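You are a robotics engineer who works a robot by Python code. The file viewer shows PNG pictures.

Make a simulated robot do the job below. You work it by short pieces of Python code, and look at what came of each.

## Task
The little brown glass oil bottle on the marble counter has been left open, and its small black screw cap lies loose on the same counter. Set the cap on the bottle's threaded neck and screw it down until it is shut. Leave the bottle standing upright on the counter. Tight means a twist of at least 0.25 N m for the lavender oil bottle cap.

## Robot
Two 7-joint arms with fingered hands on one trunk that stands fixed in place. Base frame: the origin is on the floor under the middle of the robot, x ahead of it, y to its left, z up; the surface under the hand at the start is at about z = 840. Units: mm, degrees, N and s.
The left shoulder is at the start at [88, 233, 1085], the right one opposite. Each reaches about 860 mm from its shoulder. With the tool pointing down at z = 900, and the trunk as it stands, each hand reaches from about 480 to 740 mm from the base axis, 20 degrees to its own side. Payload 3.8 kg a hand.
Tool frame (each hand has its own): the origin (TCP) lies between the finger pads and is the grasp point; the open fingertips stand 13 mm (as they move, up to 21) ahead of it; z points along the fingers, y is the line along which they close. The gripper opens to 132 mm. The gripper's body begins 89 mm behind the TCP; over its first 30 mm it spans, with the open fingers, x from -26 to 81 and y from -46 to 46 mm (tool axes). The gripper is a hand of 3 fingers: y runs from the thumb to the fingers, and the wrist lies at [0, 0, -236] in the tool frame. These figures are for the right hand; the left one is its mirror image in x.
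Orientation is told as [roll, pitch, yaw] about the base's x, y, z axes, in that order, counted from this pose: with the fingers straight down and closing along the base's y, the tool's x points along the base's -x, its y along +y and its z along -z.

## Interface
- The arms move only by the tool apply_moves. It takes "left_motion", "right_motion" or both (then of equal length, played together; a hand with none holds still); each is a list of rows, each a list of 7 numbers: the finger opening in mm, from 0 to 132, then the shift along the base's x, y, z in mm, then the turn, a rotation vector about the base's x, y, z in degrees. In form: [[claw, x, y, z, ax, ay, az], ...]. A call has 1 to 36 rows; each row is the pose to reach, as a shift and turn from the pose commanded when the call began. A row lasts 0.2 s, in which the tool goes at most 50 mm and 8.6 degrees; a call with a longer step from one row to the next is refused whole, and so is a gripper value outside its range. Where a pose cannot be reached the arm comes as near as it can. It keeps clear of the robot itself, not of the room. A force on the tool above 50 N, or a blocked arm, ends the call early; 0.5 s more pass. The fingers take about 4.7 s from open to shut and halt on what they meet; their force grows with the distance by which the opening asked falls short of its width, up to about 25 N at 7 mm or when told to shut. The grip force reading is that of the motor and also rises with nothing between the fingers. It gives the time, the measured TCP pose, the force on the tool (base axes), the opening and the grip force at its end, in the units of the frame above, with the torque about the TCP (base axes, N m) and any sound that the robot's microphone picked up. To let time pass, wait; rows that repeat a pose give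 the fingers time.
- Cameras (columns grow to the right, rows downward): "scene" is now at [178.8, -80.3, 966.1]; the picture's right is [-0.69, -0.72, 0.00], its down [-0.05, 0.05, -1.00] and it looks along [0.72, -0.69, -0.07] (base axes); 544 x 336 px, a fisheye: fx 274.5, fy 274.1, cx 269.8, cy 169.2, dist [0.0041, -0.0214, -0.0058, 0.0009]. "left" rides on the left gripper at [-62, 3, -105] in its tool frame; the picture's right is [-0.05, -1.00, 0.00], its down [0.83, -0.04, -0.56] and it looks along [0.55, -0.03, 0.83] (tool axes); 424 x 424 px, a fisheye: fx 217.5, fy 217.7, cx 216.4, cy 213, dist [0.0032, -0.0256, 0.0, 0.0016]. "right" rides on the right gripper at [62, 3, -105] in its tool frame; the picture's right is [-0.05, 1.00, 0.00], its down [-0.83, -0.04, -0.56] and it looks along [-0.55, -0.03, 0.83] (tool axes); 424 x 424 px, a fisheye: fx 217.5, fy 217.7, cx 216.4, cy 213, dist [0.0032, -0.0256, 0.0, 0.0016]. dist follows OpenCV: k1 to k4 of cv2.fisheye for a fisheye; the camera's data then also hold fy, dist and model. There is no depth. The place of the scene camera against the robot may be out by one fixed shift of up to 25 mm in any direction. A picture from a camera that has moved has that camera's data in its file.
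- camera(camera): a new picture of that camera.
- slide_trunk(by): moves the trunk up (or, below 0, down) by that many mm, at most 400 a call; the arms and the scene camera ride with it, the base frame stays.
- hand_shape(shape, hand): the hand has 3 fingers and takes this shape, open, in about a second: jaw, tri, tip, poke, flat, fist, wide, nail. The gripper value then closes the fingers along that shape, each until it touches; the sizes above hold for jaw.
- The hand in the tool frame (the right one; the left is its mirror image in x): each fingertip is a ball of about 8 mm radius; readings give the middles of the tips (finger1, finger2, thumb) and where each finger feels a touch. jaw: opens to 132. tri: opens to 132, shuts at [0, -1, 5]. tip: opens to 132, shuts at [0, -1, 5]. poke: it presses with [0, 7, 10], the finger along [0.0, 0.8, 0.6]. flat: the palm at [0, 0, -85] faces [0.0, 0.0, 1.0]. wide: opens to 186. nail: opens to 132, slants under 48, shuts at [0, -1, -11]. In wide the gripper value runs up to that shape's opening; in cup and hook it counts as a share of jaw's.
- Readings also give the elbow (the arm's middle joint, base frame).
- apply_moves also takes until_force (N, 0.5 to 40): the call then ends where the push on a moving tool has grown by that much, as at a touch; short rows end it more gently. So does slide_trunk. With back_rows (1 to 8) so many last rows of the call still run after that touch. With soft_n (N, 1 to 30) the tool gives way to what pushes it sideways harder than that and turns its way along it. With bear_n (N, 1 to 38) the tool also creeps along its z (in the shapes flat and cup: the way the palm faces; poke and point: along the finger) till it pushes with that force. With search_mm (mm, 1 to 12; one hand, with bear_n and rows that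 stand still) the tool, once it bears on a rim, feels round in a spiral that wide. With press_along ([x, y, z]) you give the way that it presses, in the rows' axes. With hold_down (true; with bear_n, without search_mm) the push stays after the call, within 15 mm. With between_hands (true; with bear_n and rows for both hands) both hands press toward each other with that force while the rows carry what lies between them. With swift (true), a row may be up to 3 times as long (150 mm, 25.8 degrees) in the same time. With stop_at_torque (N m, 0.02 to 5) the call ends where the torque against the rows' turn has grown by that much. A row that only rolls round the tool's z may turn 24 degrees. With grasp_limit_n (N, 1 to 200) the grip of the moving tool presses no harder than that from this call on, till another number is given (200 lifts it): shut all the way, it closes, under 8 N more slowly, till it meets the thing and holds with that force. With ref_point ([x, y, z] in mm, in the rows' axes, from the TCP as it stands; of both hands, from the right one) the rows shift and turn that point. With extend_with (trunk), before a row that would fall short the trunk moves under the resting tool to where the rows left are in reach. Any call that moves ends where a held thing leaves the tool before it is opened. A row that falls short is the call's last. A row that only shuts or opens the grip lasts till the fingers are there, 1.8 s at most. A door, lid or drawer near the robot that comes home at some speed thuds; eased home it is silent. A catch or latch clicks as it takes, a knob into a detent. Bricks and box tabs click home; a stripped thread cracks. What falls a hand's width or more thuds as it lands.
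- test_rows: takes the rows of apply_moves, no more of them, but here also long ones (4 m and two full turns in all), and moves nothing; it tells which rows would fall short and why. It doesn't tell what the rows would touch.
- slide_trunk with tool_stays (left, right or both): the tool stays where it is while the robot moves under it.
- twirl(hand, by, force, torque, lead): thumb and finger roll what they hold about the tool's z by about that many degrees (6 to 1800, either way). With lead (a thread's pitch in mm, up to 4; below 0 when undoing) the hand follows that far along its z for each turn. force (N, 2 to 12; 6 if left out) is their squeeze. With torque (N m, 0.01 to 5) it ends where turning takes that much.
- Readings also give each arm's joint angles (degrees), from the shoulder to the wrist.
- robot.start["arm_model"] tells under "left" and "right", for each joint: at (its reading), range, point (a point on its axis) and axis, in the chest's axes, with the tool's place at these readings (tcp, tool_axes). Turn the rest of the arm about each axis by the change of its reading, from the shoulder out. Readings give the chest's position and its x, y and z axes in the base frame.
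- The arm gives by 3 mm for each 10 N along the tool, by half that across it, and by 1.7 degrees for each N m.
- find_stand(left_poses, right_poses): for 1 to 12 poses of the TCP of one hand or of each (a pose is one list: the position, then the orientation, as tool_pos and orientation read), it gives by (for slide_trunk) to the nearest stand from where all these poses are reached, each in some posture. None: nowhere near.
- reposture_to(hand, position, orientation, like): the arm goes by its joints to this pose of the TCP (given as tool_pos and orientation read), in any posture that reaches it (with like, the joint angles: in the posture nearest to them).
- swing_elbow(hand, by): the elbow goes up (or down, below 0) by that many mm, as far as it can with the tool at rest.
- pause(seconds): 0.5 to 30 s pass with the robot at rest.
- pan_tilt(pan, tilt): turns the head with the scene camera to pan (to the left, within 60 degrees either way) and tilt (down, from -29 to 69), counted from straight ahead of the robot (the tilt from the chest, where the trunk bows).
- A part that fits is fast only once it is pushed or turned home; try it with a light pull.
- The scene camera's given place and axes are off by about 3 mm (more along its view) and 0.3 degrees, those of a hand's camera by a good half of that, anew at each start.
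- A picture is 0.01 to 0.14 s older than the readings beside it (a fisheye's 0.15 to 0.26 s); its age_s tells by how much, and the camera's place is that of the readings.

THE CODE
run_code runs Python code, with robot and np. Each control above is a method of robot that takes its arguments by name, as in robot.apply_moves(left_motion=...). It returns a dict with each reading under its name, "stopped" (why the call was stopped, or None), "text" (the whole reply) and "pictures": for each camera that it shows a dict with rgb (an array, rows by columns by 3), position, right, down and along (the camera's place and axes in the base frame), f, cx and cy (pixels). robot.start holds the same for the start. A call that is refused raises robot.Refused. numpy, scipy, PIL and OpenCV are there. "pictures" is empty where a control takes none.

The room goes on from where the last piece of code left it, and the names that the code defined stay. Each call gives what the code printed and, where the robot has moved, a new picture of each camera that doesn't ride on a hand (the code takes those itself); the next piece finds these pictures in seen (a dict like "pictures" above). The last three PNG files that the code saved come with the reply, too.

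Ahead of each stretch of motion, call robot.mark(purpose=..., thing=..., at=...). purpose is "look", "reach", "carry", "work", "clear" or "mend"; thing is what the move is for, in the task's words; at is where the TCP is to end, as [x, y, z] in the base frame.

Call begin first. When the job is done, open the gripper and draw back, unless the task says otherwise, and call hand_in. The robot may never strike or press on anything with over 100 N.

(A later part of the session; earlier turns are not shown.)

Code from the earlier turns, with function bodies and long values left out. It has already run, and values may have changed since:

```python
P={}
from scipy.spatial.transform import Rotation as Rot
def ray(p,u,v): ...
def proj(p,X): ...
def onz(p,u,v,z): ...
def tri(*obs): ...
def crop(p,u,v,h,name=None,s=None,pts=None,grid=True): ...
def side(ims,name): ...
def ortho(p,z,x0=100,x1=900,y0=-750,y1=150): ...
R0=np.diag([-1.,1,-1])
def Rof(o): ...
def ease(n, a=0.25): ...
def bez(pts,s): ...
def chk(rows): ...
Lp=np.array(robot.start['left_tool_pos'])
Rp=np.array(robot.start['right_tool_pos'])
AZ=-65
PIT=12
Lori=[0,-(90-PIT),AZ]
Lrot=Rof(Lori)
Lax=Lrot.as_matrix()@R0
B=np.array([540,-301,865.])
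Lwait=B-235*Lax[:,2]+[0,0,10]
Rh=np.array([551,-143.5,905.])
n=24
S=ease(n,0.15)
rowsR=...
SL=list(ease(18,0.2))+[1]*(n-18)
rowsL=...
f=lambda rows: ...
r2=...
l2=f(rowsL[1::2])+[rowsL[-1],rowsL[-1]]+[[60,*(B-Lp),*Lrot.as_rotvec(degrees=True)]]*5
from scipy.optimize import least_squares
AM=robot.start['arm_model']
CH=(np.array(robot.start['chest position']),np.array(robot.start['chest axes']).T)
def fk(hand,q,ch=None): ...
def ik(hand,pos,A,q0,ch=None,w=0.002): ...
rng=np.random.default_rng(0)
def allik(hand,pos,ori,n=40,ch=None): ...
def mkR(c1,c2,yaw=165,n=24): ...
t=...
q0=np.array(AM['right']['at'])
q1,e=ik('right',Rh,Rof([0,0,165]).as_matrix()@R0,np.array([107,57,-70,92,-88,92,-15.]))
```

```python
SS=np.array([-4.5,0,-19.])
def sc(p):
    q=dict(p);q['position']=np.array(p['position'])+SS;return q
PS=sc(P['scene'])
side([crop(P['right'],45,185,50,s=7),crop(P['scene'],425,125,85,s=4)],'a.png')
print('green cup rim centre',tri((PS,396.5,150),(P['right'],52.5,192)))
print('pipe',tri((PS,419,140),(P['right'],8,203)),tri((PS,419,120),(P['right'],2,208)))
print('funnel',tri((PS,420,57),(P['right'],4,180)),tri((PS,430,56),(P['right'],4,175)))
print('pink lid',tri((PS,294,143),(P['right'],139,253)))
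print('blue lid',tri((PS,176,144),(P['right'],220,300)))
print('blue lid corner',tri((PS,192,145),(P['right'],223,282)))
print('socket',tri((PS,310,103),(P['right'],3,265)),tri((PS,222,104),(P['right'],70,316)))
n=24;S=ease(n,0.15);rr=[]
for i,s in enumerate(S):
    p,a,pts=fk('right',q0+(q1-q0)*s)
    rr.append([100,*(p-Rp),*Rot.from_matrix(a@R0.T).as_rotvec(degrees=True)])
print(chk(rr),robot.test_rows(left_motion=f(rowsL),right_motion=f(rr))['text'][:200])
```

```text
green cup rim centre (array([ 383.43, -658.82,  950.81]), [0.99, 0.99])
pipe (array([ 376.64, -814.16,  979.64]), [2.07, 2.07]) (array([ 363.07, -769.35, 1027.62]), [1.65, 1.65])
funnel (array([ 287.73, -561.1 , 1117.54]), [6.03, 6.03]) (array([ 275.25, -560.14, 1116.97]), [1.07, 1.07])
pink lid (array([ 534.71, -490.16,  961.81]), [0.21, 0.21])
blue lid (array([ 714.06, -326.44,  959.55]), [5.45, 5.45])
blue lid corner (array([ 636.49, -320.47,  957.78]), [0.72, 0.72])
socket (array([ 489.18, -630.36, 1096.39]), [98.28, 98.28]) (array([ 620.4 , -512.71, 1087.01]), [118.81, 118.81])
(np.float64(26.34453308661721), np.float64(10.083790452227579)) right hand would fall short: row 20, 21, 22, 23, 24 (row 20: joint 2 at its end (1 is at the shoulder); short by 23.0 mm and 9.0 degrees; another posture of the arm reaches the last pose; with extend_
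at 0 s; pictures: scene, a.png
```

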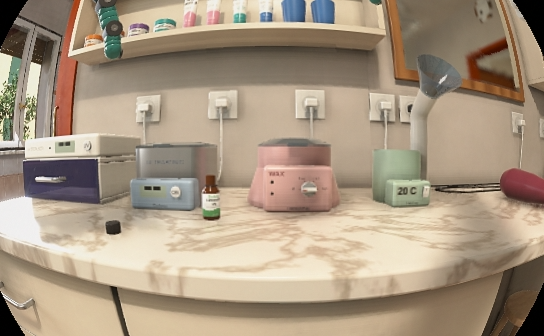

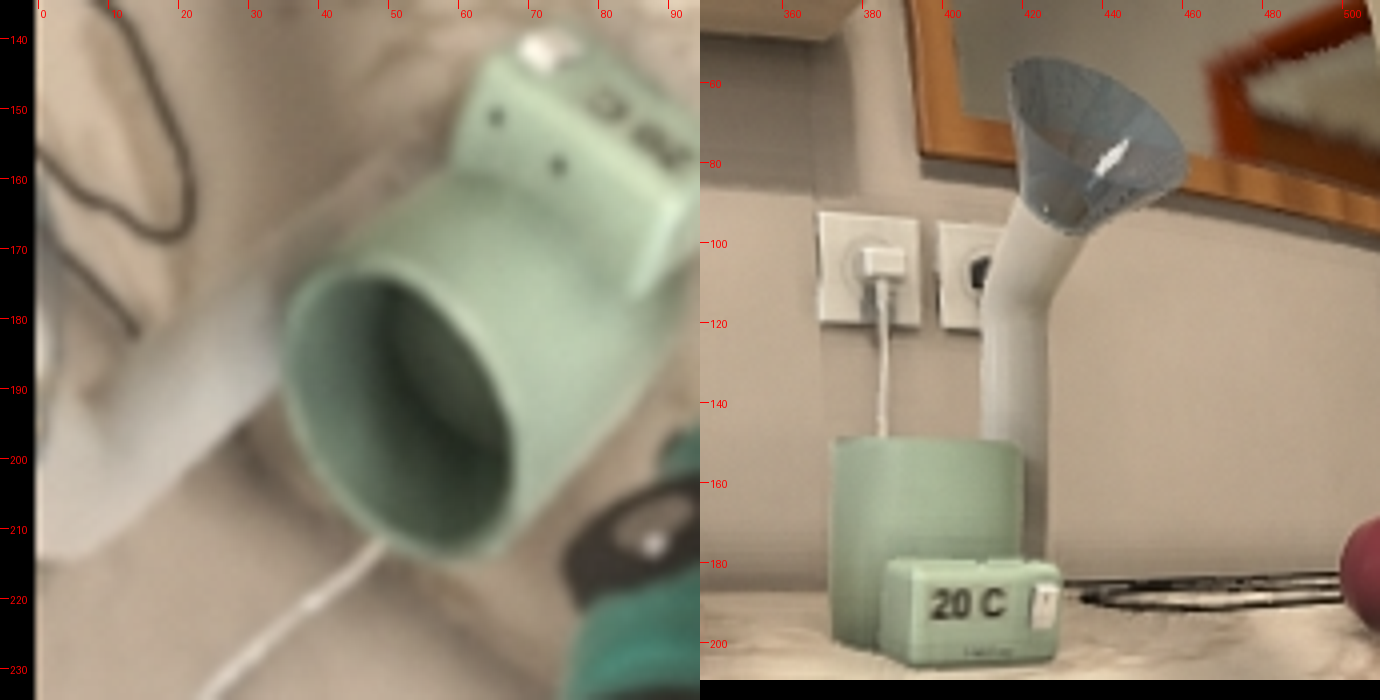

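```python
rimpx=[(417,58),(422,54),(432,55.5),(444,61),(455,70),(461,80),(459,85),(450,85),(435,77),(423,68)]
def resf(x):
    s,z,el,r=x
    c=np.array([363-.707*s,-769+.707*s,z]);nn=np.array([-.707*np.cos(el),.707*np.cos(el),np.sin(el)])
    out=[]
    for u,v in rimpx[:7]:
        o,d=ray(PS,u,v);X=o+d*((c-o)@nn)/(d@nn);out.append(np.linalg.norm(X-c)-r)
    out.append(20*(el-np.arctan2(z-1028,s)))
    return out
s_=least_squares(resf,[122,1130,0.7,55]);print(s_.x,s_.fun)
s,z,el,r=s_.x
c=np.array([363-.707*s,-769+.707*s,z]);nn=np.array([-.707*np.cos(el),.707*np.cos(el),np.sin(el)]);e1=np.array([.707,.707,0]);e2=np.cross(nn,e1)
rim=np.array([c+r*(np.cos(a)*e1+np.sin(a)*e2) for a in np.linspace(0,6.28,60)])
side([crop(P['right'],20,185,50,s=7,pts=rim),crop(PS,425,125,85,s=4,pts=rim)],'a.png')
Rh=np.array([551,-143.5,945.])
for like in ([107,57,-70,92,-88,92,-15.],[120,58,-80,92,-80,90,-15.]):
    q1,e=ik('right',Rh,Rof([0,0,165]).as_matrix()@R0,np.array(like));print(q1,e)
    for s in np.linspace(0,1,11):
        p,a,pts=fk('right',q0+(q1-q0)*s)
        seg=np.linspace(pts[3],pts[5],20)
        print(p,pts[3],np.linalg.norm(seg[:,None]-rim[None],axis=2).min().round())
```

```text
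[ 111.51 1128.86    0.64   56.62] [-1.41  2.2   0.36 -1.06 -0.99  1.16 -0.25 -1.95]
[114.67  57.5  -65.96  89.35 -82.7  100.18 -16.24] 0.00011284992873171587
[ 300.6  -319.8  1163.05] [  66.38 -470.4  1289.97] 345.0
[ 325.06 -346.83 1148.36] [  78.55 -500.38 1255.58] 300.0
[ 352.56 -364.31 1126.19] [  99.14 -522.31 1220.68] 256.0
[ 382.8  -369.98 1099.  ] [ 127.29 -535.33 1187.58] 213.0
[ 414.58 -362.87 1069.52] [ 161.54 -538.9  1158.36] 176.0
[ 446.1  -343.36 1040.27] [ 199.99 -532.86 1134.76] 150.0
[ 475.41 -313.13 1013.22] [ 240.39 -517.43 1118.05] 141.0
[ 500.95 -274.85  989.63] [ 280.32 -493.21 1108.9 ] 152.0
[ 521.85 -231.74  970.19] [ 317.39 -461.09 1107.43] 183.0
[ 538.21 -187.04  955.21] [ 349.36 -422.26 1113.14] 225.0
[ 551.  -143.5  945. ] [ 374.37 -378.13 1125.05] 273.0
[122.37  59.53 -78.16  89.52 -76.64  93.25 -17.5 ] 1.2583732549083088e-05
[ 300.6  -319.8  1163.05] [  66.38 -470.4  1289.97] 345.0
[ 325.56 -345.66 1147.84] [  76.97 -500.4  1255.59] 301.0
[ 353.78 -361.34 1125.19] [  96.78 -522.31 1221.06] 257.0
[ 384.77 -364.53 1097.71] [ 124.82 -535.2  1188.97] 214.0
[ 417.06 -354.46 1068.23] [ 159.4  -538.54 1161.64] 178.0
[ 448.53 -331.97 1039.25] [ 198.32 -532.2  1140.93] 154.0
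[ 477.1  -299.46 1012.57] [ 239.01 -516.48 1128.13] 144.0
[ 501.35 -260.46  989.26] [ 278.73 -492.06 1123.82] 155.0
[ 520.96 -219.02  969.86] [ 314.87 -460.   1127.9 ] 185.0
[ 536.87 -179.02  954.81] [ 345.04 -421.58 1139.62] 227.0
[ 551.  -143.5  945. ] [ 367.33 -378.28 1157.67] 275.0
at 0 s; pictures: a.png
```

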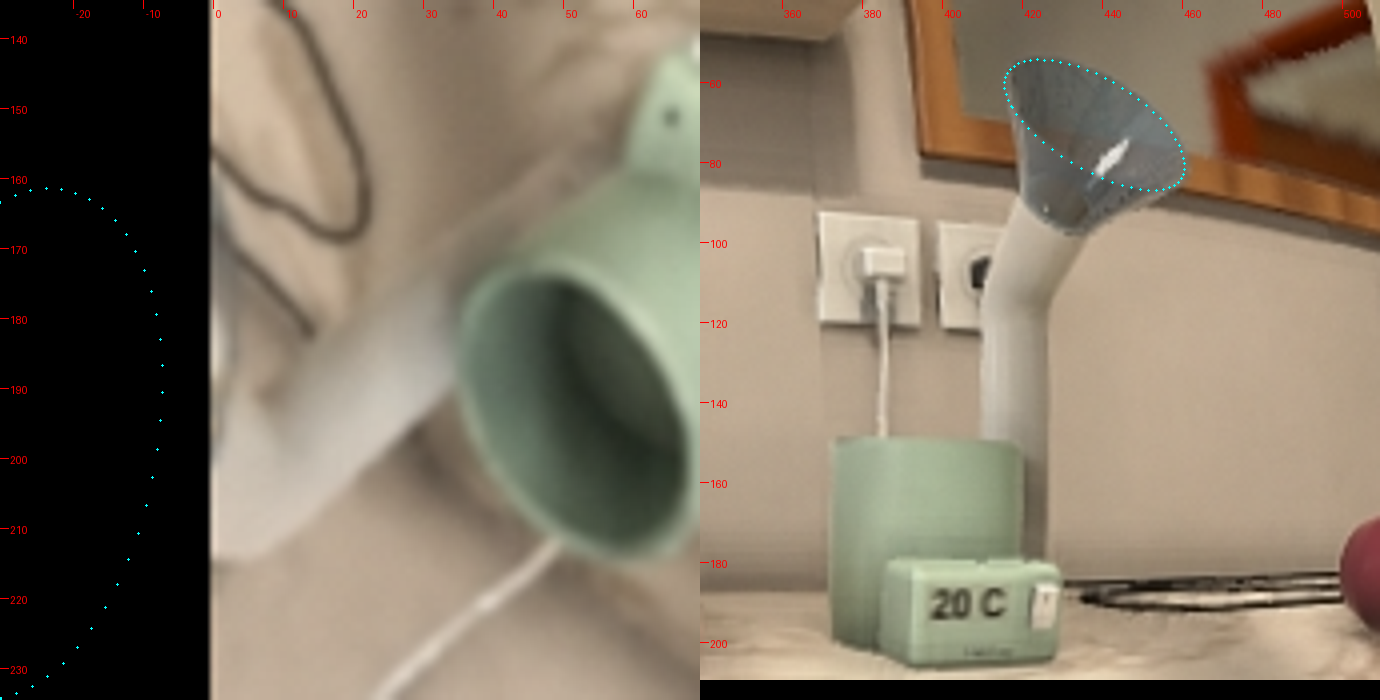

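```python
def show(r,keys=('tool_pos','orientation','wrist_force','torque','width','grasp_force','fingertips','joint angles','elbow')):
    print(r['text'])
Lwait=np.array([425,-85,922.])
n=17;SL=ease(n,0.2)
rowsL=[[132+(60-132)*min(1,(i+1)/15),*(bez([Lp,[425,-50,980],Lwait],s)-Lp),*(Lrot.as_rotvec(degrees=True)*s)] for i,s in enumerate(SL)]
rowsR=[[132+(48-132)*min(1,(i+1)/16),0,0,0,0,0,0] for i in range(n)]
print(chk(rowsL));t=robot.test_rows(left_motion=f(rowsL),right_motion=f(rowsR));print(t['text'])
if 'would fall short' not in t['text']:
    robot.mark(purpose='reach',thing='oil bottle',at=list(map(float,Lwait)))
    r=robot.apply_moves(left_motion=f(rowsL),right_motion=f(rowsR));show(r)
    L1=robot.camera(camera='left')['pictures']['left'];crop(L1,212,212,212,'a.png',s=3)
```

```text
(np.float64(10.583282048687597), np.float64(7.187938650814415))
every row is in reach
left fingertips at the last pose, as now bent (base frame): [[495.0, -61.0, 933.0], [493.0, -56.0, 910.0], [359.0, -121.0, 922.0]]
right fingertips at the last pose, as now bent (base frame): [[289.0, -246.0, 1158.0], [313.0, -246.0, 1159.0], [301.0, -395.0, 1159.0]]
clock: 3.9
left_tool_pos: [424.2, -86.0, 921.3]
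left_orientation: [0.7, -78.1, -65.8]
left_wrist_force: [0.4, -0.2, 0.5]
left_torque: [-0.03, 0.0, -0.01]
left_width: 59.0
left_grasp_force: 0.2
left_shape: jaw
left_fingertips: [[-12.1, 37.0, 4.8], [11.4, 37.1, 5.3], [0.4, -39.2, 4.4]]
left_joint angles: [70.1, 51.6, -55.8, 136.4, -163.7, 36.1, -41.6]
left_elbow: [308.3, 417.9, 920.7]
right_tool_pos: [300.1, -319.5, 1162.6]
right_orientation: [0.0, 0.0, 0.0]
right_wrist_force: [1.0, -0.2, 0.6]
right_torque: [0.0, -0.02, 0.0]
right_width: 46.6
right_grasp_force: 0.1
right_shape: jaw
right_fingertips: [[11.5, 31.2, 4.8], [-11.5, 31.1, 5.0], [-0.2, -33.8, 4.1]]
right_joint angles: [53.0, 136.6, 11.0, 108.1, -34.6, 106.8, 126.2]
right_elbow: [66.0, -469.7, 1292.3]
left joints allow a turn about the tool's z of: [130.0, -220.0]
right joints allow a turn about the tool's z of: [50.0, -310.0]
trunk travel left (down, up): [-373.0, 109.0]
chest position: [41.0, 0.1, 1071.7]
chest axes: [[0.8912, 0.0, -0.4536], [0.0, 1.0, 0.0], [0.4536, 0.0, 0.8912]]
head pan, tilt: [-43.6, 3.9]
at 4 s; pictures: scene, a.png
```

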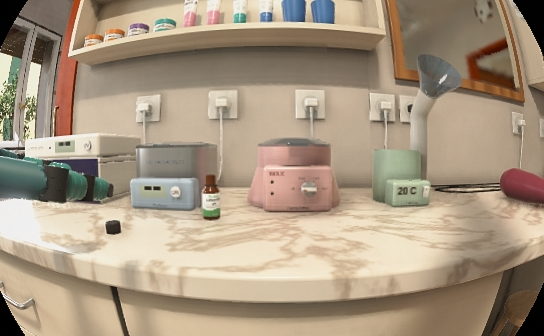

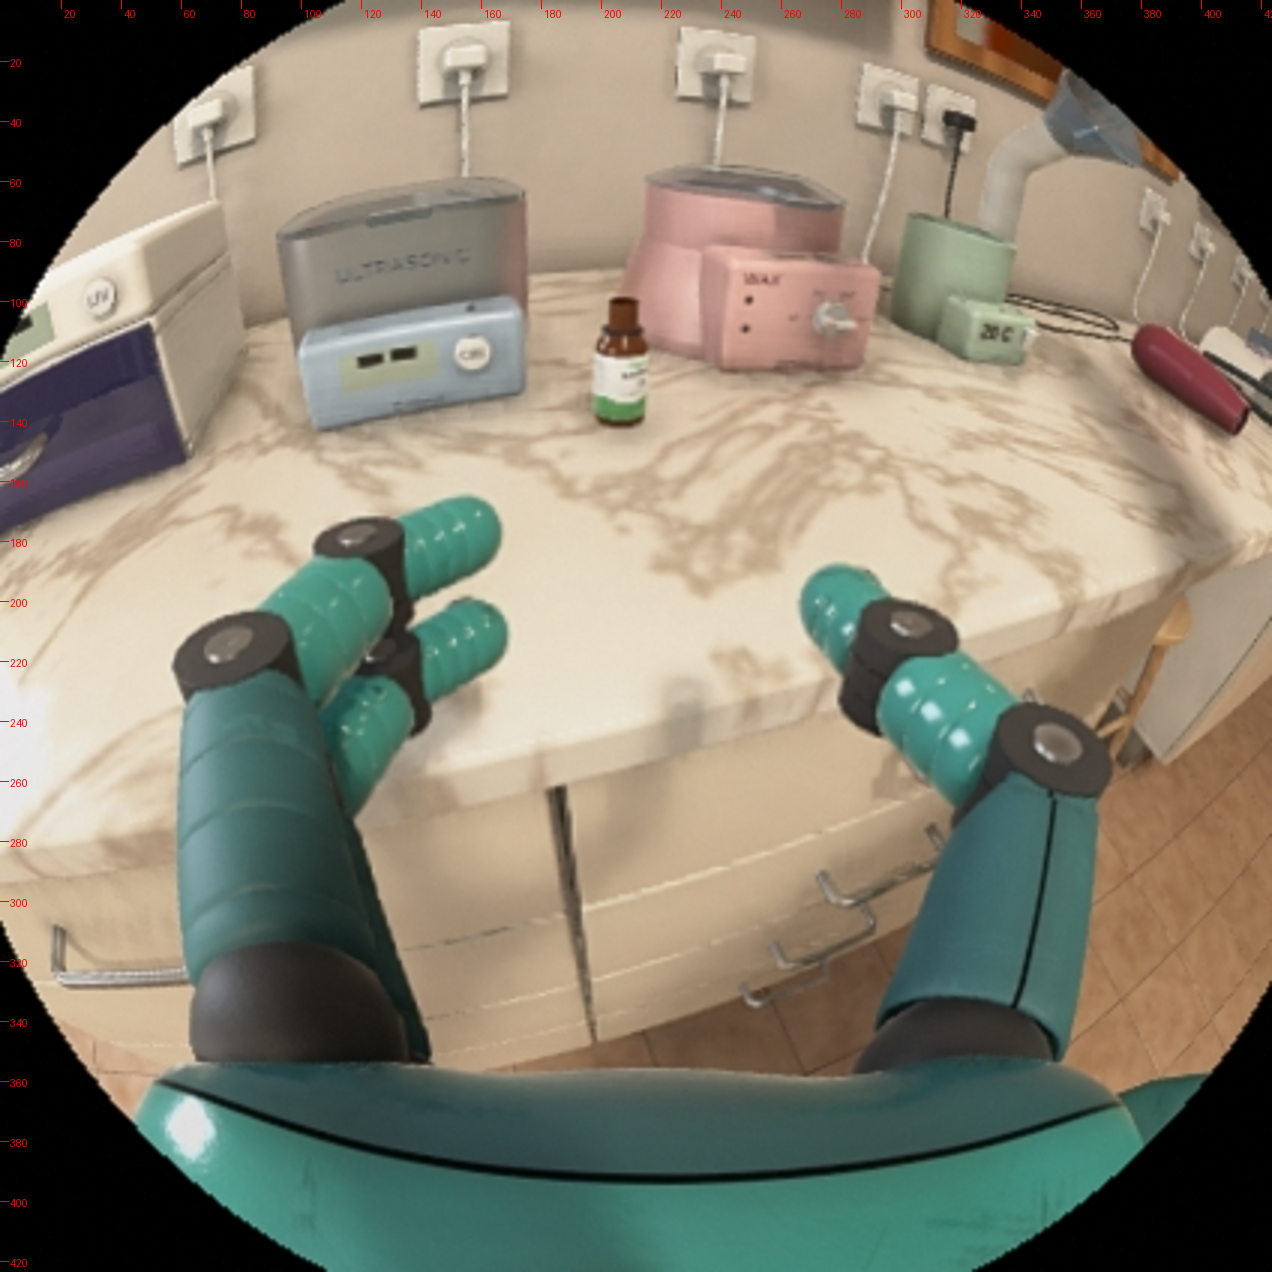

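```python
Rh=np.array([551,-143.5,920.]);YAW=195
q1,e=ik('right',Rh,Rof([0,0,YAW]).as_matrix()@R0,np.array([118,58,-78,92,-80,90,-45.]));print(q1,e)
robot.mark(purpose='reach',thing='black screw cap',at=[551,-143.5,855])
r=robot.reposture_to(hand='right',position=list(map(float,Rh)),orientation=[0,0,YAW-360],like=list(map(float,q1)));show(r)
R1=robot.camera(camera='right')['pictures']['right'];crop(R1,212,212,212,'a.png',s=3)
L2=robot.camera(camera='left')['pictures']['left'];crop(L2,212,212,212,'b.png',s=2)
S2=robot.camera(camera='scene')['pictures']['scene'];r1=r
```

```text
[119.08  59.25 -77.42  90.79 -79.05  91.61 -46.79] 6.191466229127521e-06
clock: 8.0
left_tool_pos: [424.0, -85.6, 921.0]
left_orientation: [0.3, -78.1, -65.1]
left_wrist_force: [-1.1, 0.2, 0.7]
left_torque: [0.01, -0.02, 0.02]
left_width: 59.4
left_grasp_force: 0.1
left_shape: jaw
left_fingertips: [[-12.4, 37.7, 5.1], [12.6, 37.7, 4.9], [0.4, -39.2, 4.4]]
left_joint angles: [70.0, 51.7, -55.8, 136.4, -163.7, 36.1, -41.5]
left_elbow: [308.2, 418.5, 917.5]
right_tool_pos: [551.2, -143.1, 920.1]
right_orientation: [0.3, -0.1, -164.9]
right_wrist_force: [0.0, -0.4, 0.6]
right_torque: [0.0, 0.03, 0.0]
right_width: 47.5
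right_grasp_force: 0.1
right_shape: jaw
right_fingertips: [[11.5, 31.2, 4.8], [-11.5, 31.1, 5.0], [-0.2, -33.8, 4.1]]
right_joint angles: [117.6, 58.8, -75.3, 90.8, -80.3, 92.9, -46.5]
right_elbow: [372.8, -381.8, 1138.2]
trunk travel left (down, up): [-373.0, 109.0]
chest position: [40.9, 0.1, 1072.1]
chest axes: [[0.8915, 0.0, -0.4529], [0.0, 1.0, 0.0], [0.4529, 0.0, 0.8915]]
head pan, tilt: [-43.6, 3.9]
at 8 s; pictures: scene, a.png, b.png
```

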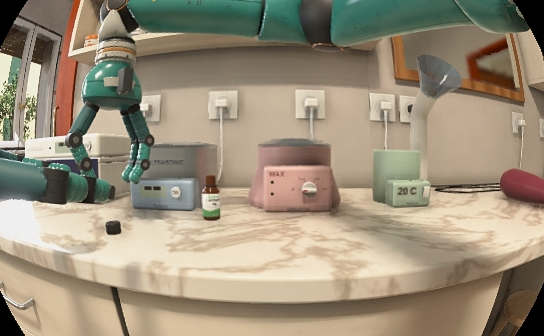

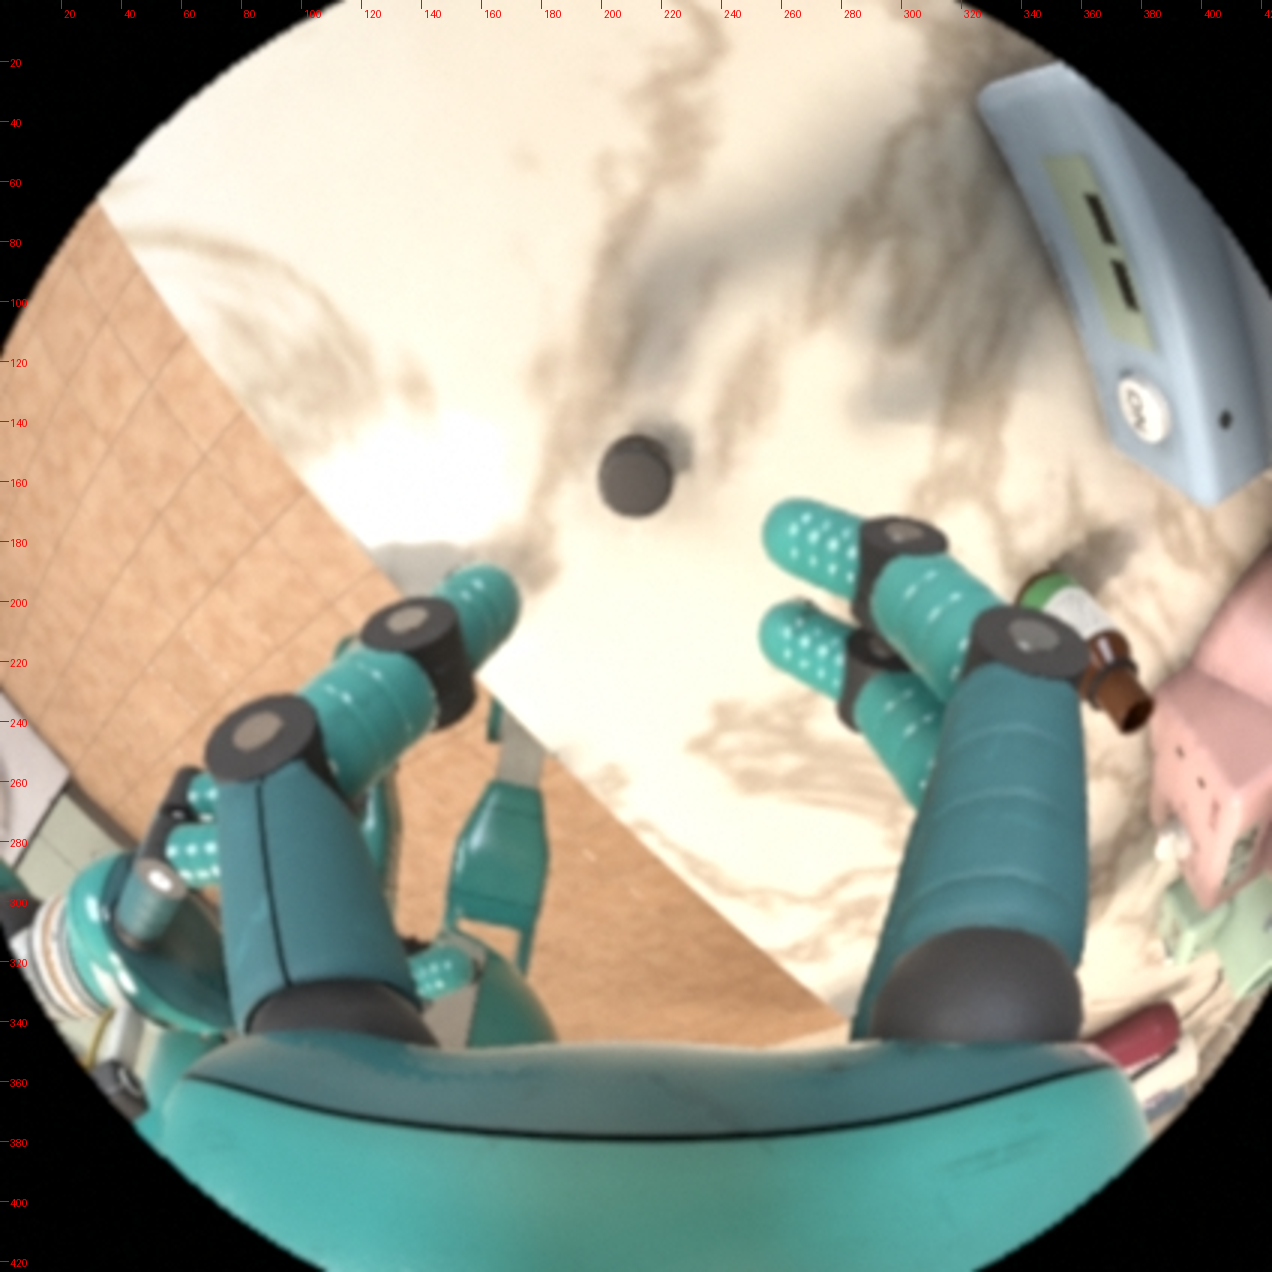

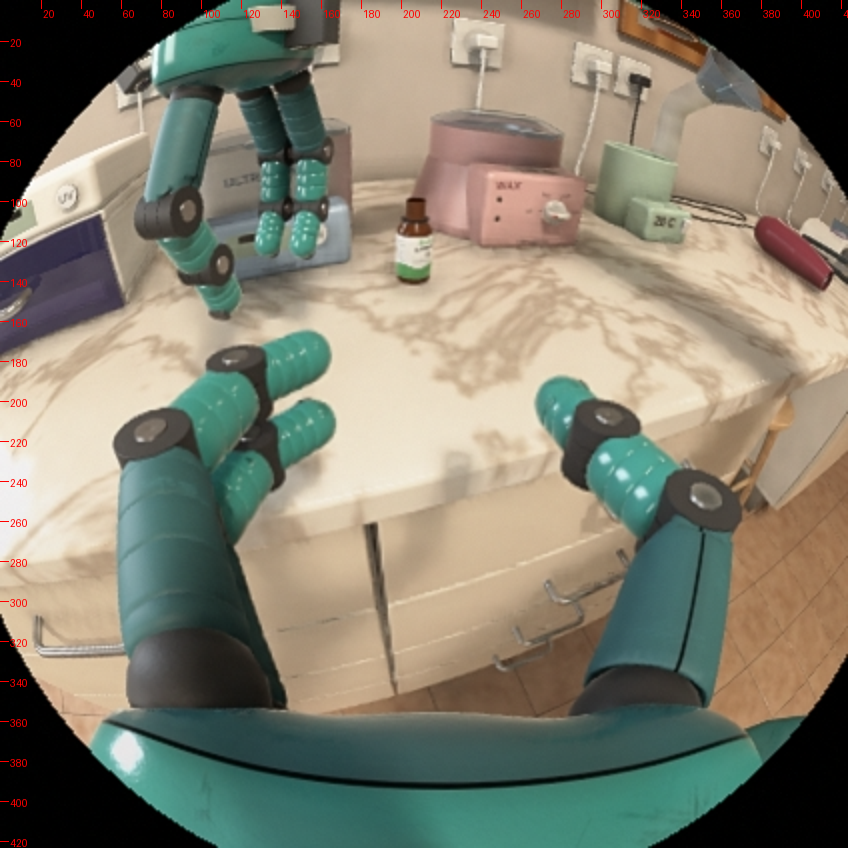

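```python
def TA(r,h): return np.array(r[h+'_tool_pos']),Rof(r[h+'_orientation']).as_matrix()@R0
def tips(r,h):
    p,A=TA(r,h);return np.array(r[h+'_fingertips'])@A.T+p
def circ(c,rad,n=40,ax=(0,0,1)):
    ax=np.array(ax,float);ax/=np.linalg.norm(ax);e1=np.cross(ax,[.3,.9,.1]);e1/=np.linalg.norm(e1);e2=np.cross(ax,e1)
    return np.array([np.array(c)+rad*(np.cos(a)*e1+np.sin(a)*e2) for a in np.linspace(0,2*np.pi,n,endpoint=False)])
def balls(p,T,rad=8): return np.vstack([circ(t,rad,40,t-p['position']) for t in T])
print(tri((P['left'],290.9,59.2),(P['right'],291.6,219.9),(R1,211.4,158.2)))
print(tri((P['right'],291.6,219.9),(R1,211.4,158.2)))
print(tri((P['left'],399.6,99.4),(P['right'],230.4,236.4),(R1,378.5,238),(L2,207.5,100)))
print(tri((P['right'],230.4,236.4),(R1,378.5,238)),tri((P['left'],399.6,99.4),(L2,207.5,100)))
C=np.array([551,-143.5,840])
cp=np.vstack([circ(C,10.2),circ(C+[0,0,14],10.2)])
crop(R1,215,185,80,'a.png',s=7,pts=np.vstack([cp,balls(R1,tips(r1,'right'))]))
crop(sc(S2),115,195,50,'b.png',s=10,pts=np.vstack([cp,balls(sc(S2),tips(r1,'right')),balls(sc(S2),tips(r1,'left'))]))
def botpts(b): 
    b=np.array(b,float);return np.vstack([circ(b,14.3),circ(b+[0,0,43],14.3),circ(b+[0,0,54],10),circ(b+[0,0,69],7.4)])
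crop(L2,215,160,80,'c.png',s=7,pts=np.vstack([botpts([540,-301,840]),balls(L2,tips(r1,'left')),balls(L2,tips(r1,'right'))]))
```

```text
(array([ 550.41, -142.05,  846.16]), [0.6, 2.51, 2.74])
(array([ 550.75, -141.77,  845.89]), [2.6, 2.6])
(array([ 539.85, -300.35,  908.64]), [1.38, 1.44, 2.27, 0.43])
(array([ 540.04, -299.92,  908.15]), [1.81, 1.81]) (array([ 540.38, -302.18,  908.11]), [0.73, 0.73])
at 8 s; pictures: a.png, b.png, c.png
```

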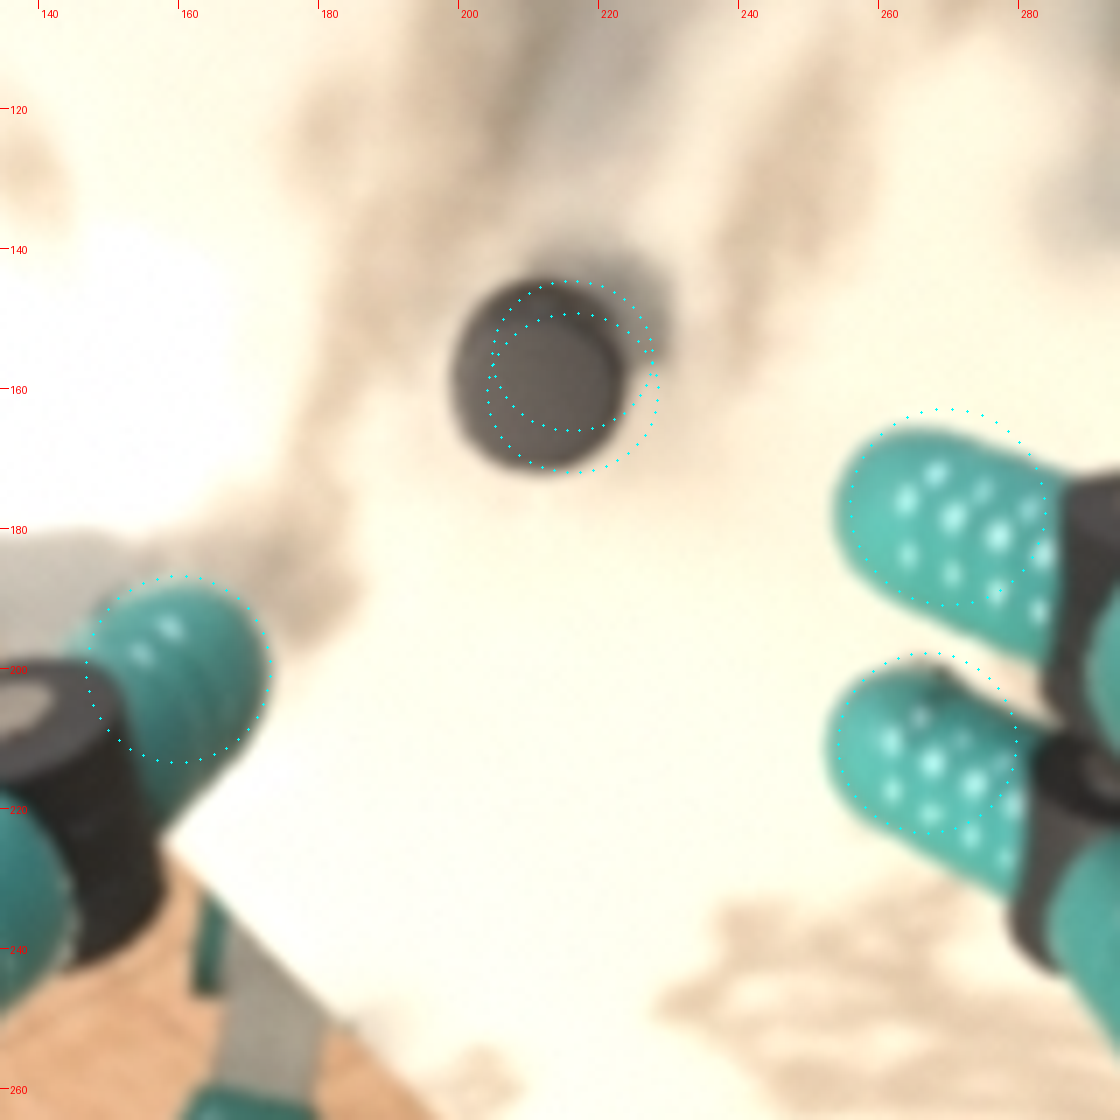

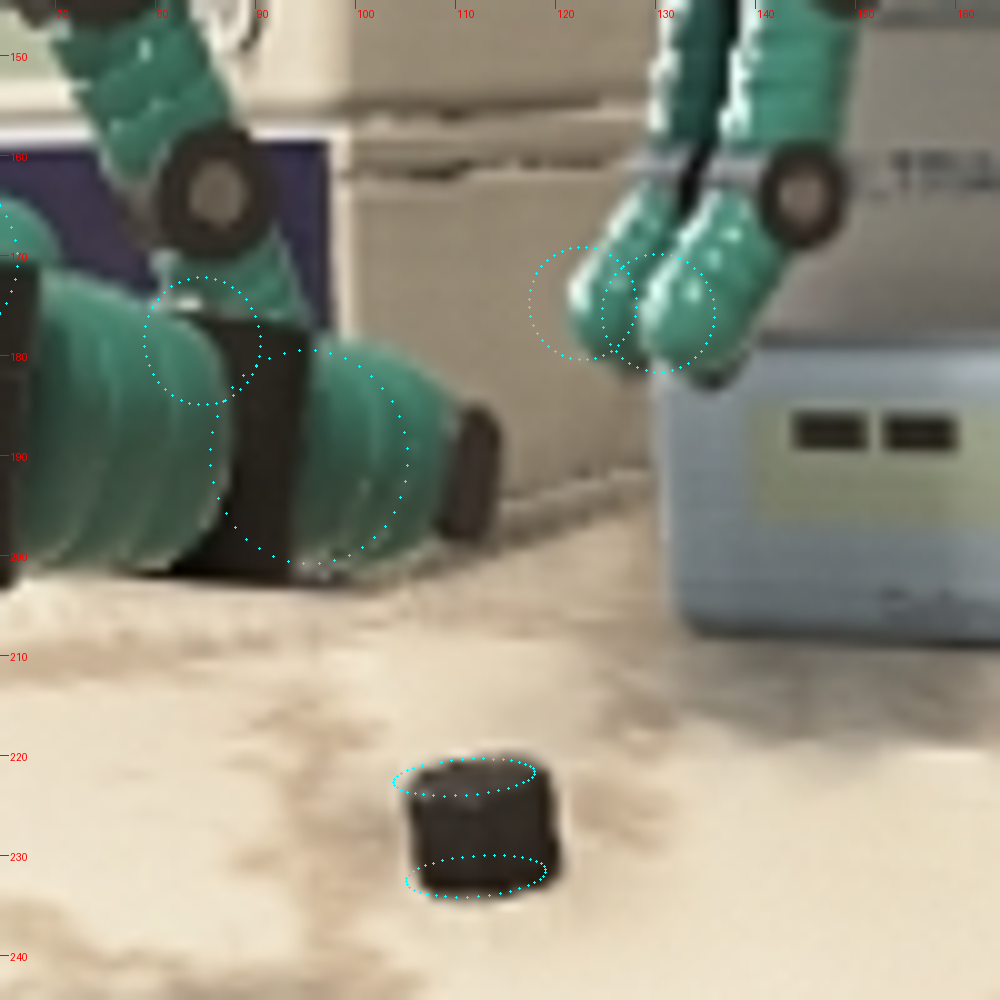

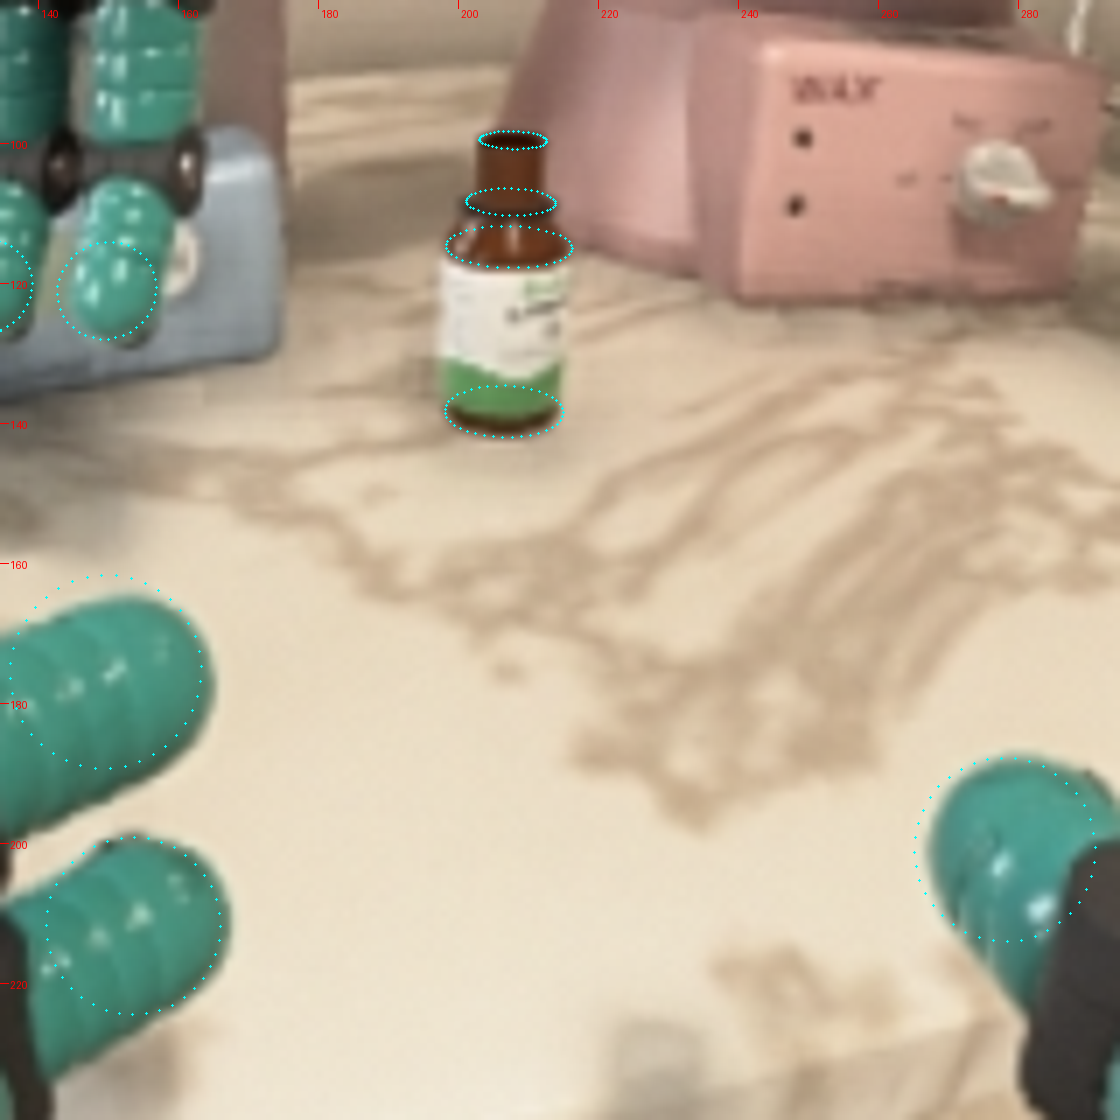

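```python
cmdR=Rh.copy(); yawR=195.
T=np.array([549.6,-138.8,855.5])
S=ease(7,0.35)
rows=[[48+(34-48)*s,*(bez([cmdR,[T[0],T[1],890],T],s)-cmdR),0,0,0] for s in S]
r=robot.apply_moves(right_motion=f(rows));show(r);cmdR=T.copy();r2=r
R2=robot.camera(camera='right')['pictures']['right'];S3=sc(robot.camera(camera='scene')['pictures']['scene'])
C=np.array([550.2,-140.2,840])
cp=np.vstack([circ(C,10.2),circ(C+[0,0,14],10.2)])
crop(R2,215,195,60,'a.png',s=8,pts=np.vstack([cp,balls(R2,tips(r,'right'))]))
crop(S3,115,220,30,'b.png',s=16,pts=np.vstack([cp,balls(S3,tips(r,'right'))]))
```

```text
clock: 9.7
left_tool_pos: [424.1, -85.6, 921.2]
left_orientation: [0.1, -78.0, -65.2]
left_wrist_force: [0.3, 0.3, 0.2]
left_torque: [-0.03, -0.01, 0.0]
left_width: 59.4
left_grasp_force: 0.0
left_shape: jaw
left_fingertips: [[-12.4, 37.7, 5.1], [12.6, 37.7, 4.9], [0.4, -39.2, 4.4]]
left_joint angles: [70.1, 51.7, -55.8, 136.4, -163.7, 36.1, -41.5]
left_elbow: [308.7, 417.9, 922.2]
right_tool_pos: [549.4, -138.7, 854.2]
right_orientation: [0.2, -0.1, -165.0]
right_wrist_force: [0.4, -0.3, 0.6]
right_torque: [0.0, 0.04, -0.01]
right_width: 35.2
right_grasp_force: 0.1
right_shape: jaw
right_fingertips: [[12.3, 24.4, 4.8], [-12.6, 24.8, 5.6], [-0.1, -26.1, 3.8]]
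right_joint angles: [111.6, 57.3, -77.2, 92.7, -85.2, 86.9, -44.8]
right_elbow: [375.5, -380.4, 1104.5]
right joints allow a turn about the tool's z of: [220.0, -120.0]
trunk travel left (down, up): [-373.0, 109.0]
chest position: [41.0, 0.1, 1072.1]
chest axes: [[0.8915, 0.0, -0.453], [0.0, 1.0, 0.0], [0.453, 0.0, 0.8915]]
head pan, tilt: [-43.6, 3.9]
at 10 s; pictures: scene, a.png, b.png
```

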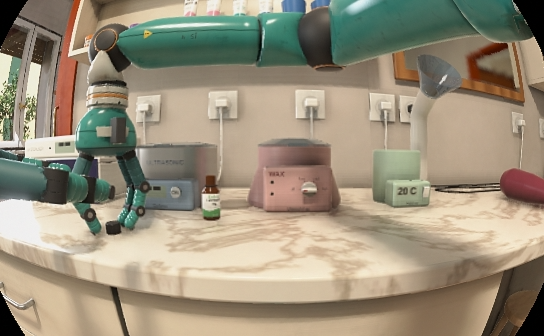

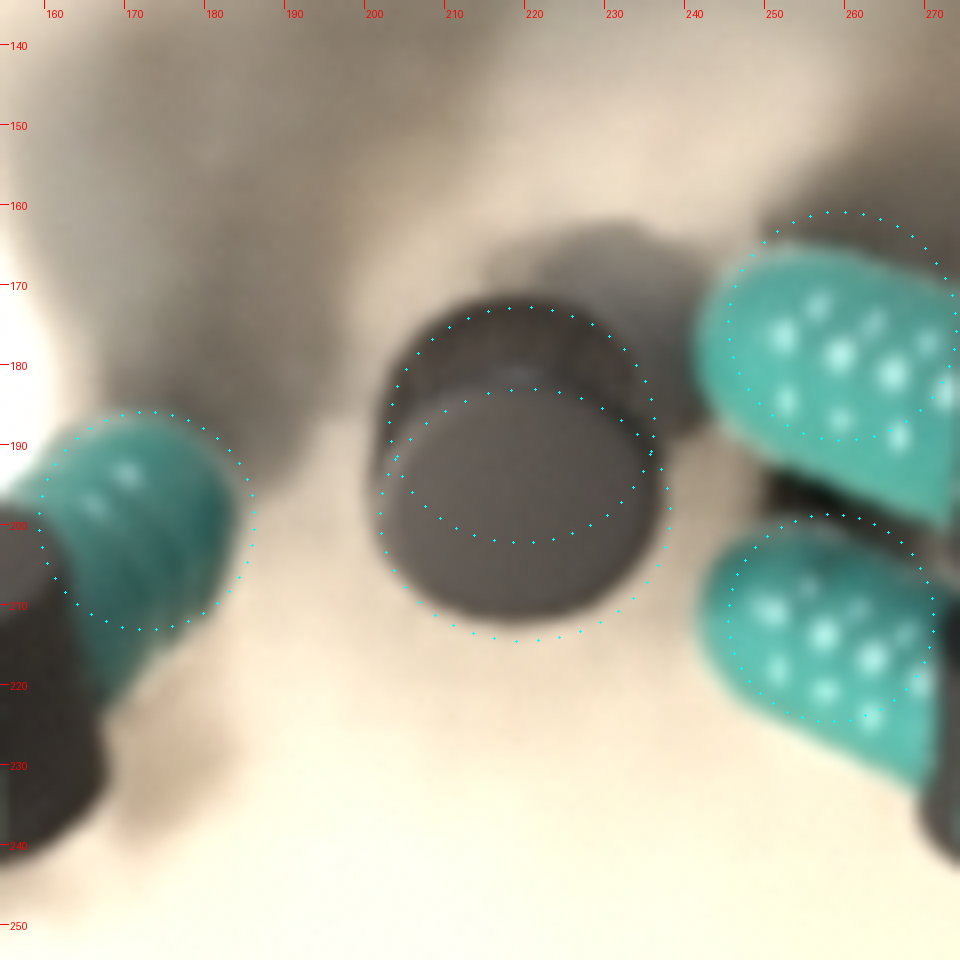

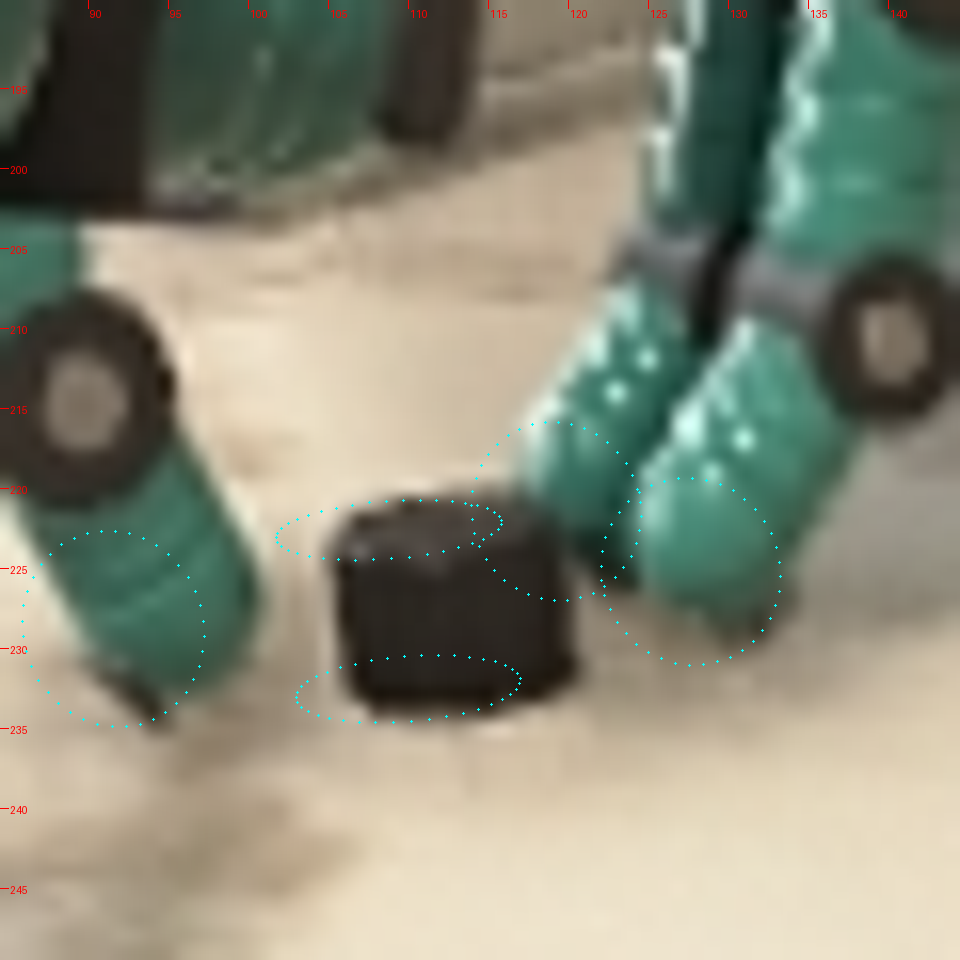

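```python
print(tri((R1,211.4,160.3),(R2,219,196.5)))
p,A=TA(r2,'right')
d=1.3*A[:,0]+0.7*A[:,1]+np.array([0,0,-1.3])
rows=[[30,*d,0,0,0],[0,*d,0,0,0],[0,*d,0,0,0]]
r=robot.apply_moves(right_motion=f(rows),grasp_limit_n=10);show(r);cmdR=cmdR+d;r3=r
R3=robot.camera(camera='right')['pictures']['right'];S4=sc(robot.camera(camera='scene')['pictures']['scene'])
crop(R3,215,195,60,'a.png',s=8,pts=np.vstack([cp,balls(R3,tips(r,'right'))]))
crop(S4,115,220,30,'b.png',s=16)
```

```text
(array([ 548.36, -139.85,  847.45]), [0.15, 0.15])
clock: 11.6
left_tool_pos: [424.0, -85.7, 921.2]
left_orientation: [0.1, -78.0, -65.2]
left_wrist_force: [0.0, 0.0, -0.4]
left_mean force: [-0.16, 0.23, -0.56]
left_torque: [-0.02, 0.0, 0.0]
left_width: 59.4
left_grasp_force: 0.0
left_shape: jaw
left_fingertips: [[-12.4, 37.7, 5.1], [12.6, 37.7, 4.9], [0.4, -39.2, 4.4]]
left_joint angles: [70.1, 51.7, -55.8, 136.4, -163.7, 36.1, -41.5]
left_elbow: [308.7, 417.9, 922.2]
right_tool_pos: [550.4, -138.5, 853.9]
right_orientation: [0.3, -0.1, -165.0]
right_wrist_force: [0.7, -0.3, 1.8]
right_mean force: [0.83, -0.63, 1.68]
right_torque: [-0.01, 0.02, -0.01]
right_width: 13.8
right_grasp_force: 10.0
right_shape: jaw
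right_fingertips: [[11.8, 13.2, 5.4], [-11.7, 13.3, 5.2], [-0.3, -16.9, 3.7]]
right_touch: [[8.4, 10.2, 4.8], [-7.8, 9.3, 6.6], [-1.0, -10.9, 3.6]]
right_joint angles: [111.5, 57.3, -77.2, 92.4, -85.3, 86.8, -45.1]
right_elbow: [375.5, -380.4, 1104.5]
right joints allow a turn about the tool's z of: [220.0, -120.0]
trunk travel left (down, up): [-373.0, 109.0]
chest position: [40.9, 0.1, 1072.1]
chest axes: [[0.8915, 0.0, -0.4529], [0.0, 1.0, 0.0], [0.4529, 0.0, 0.8915]]
head pan, tilt: [-43.6, 3.9]
at 12 s; pictures: scene, a.png, b.png
```

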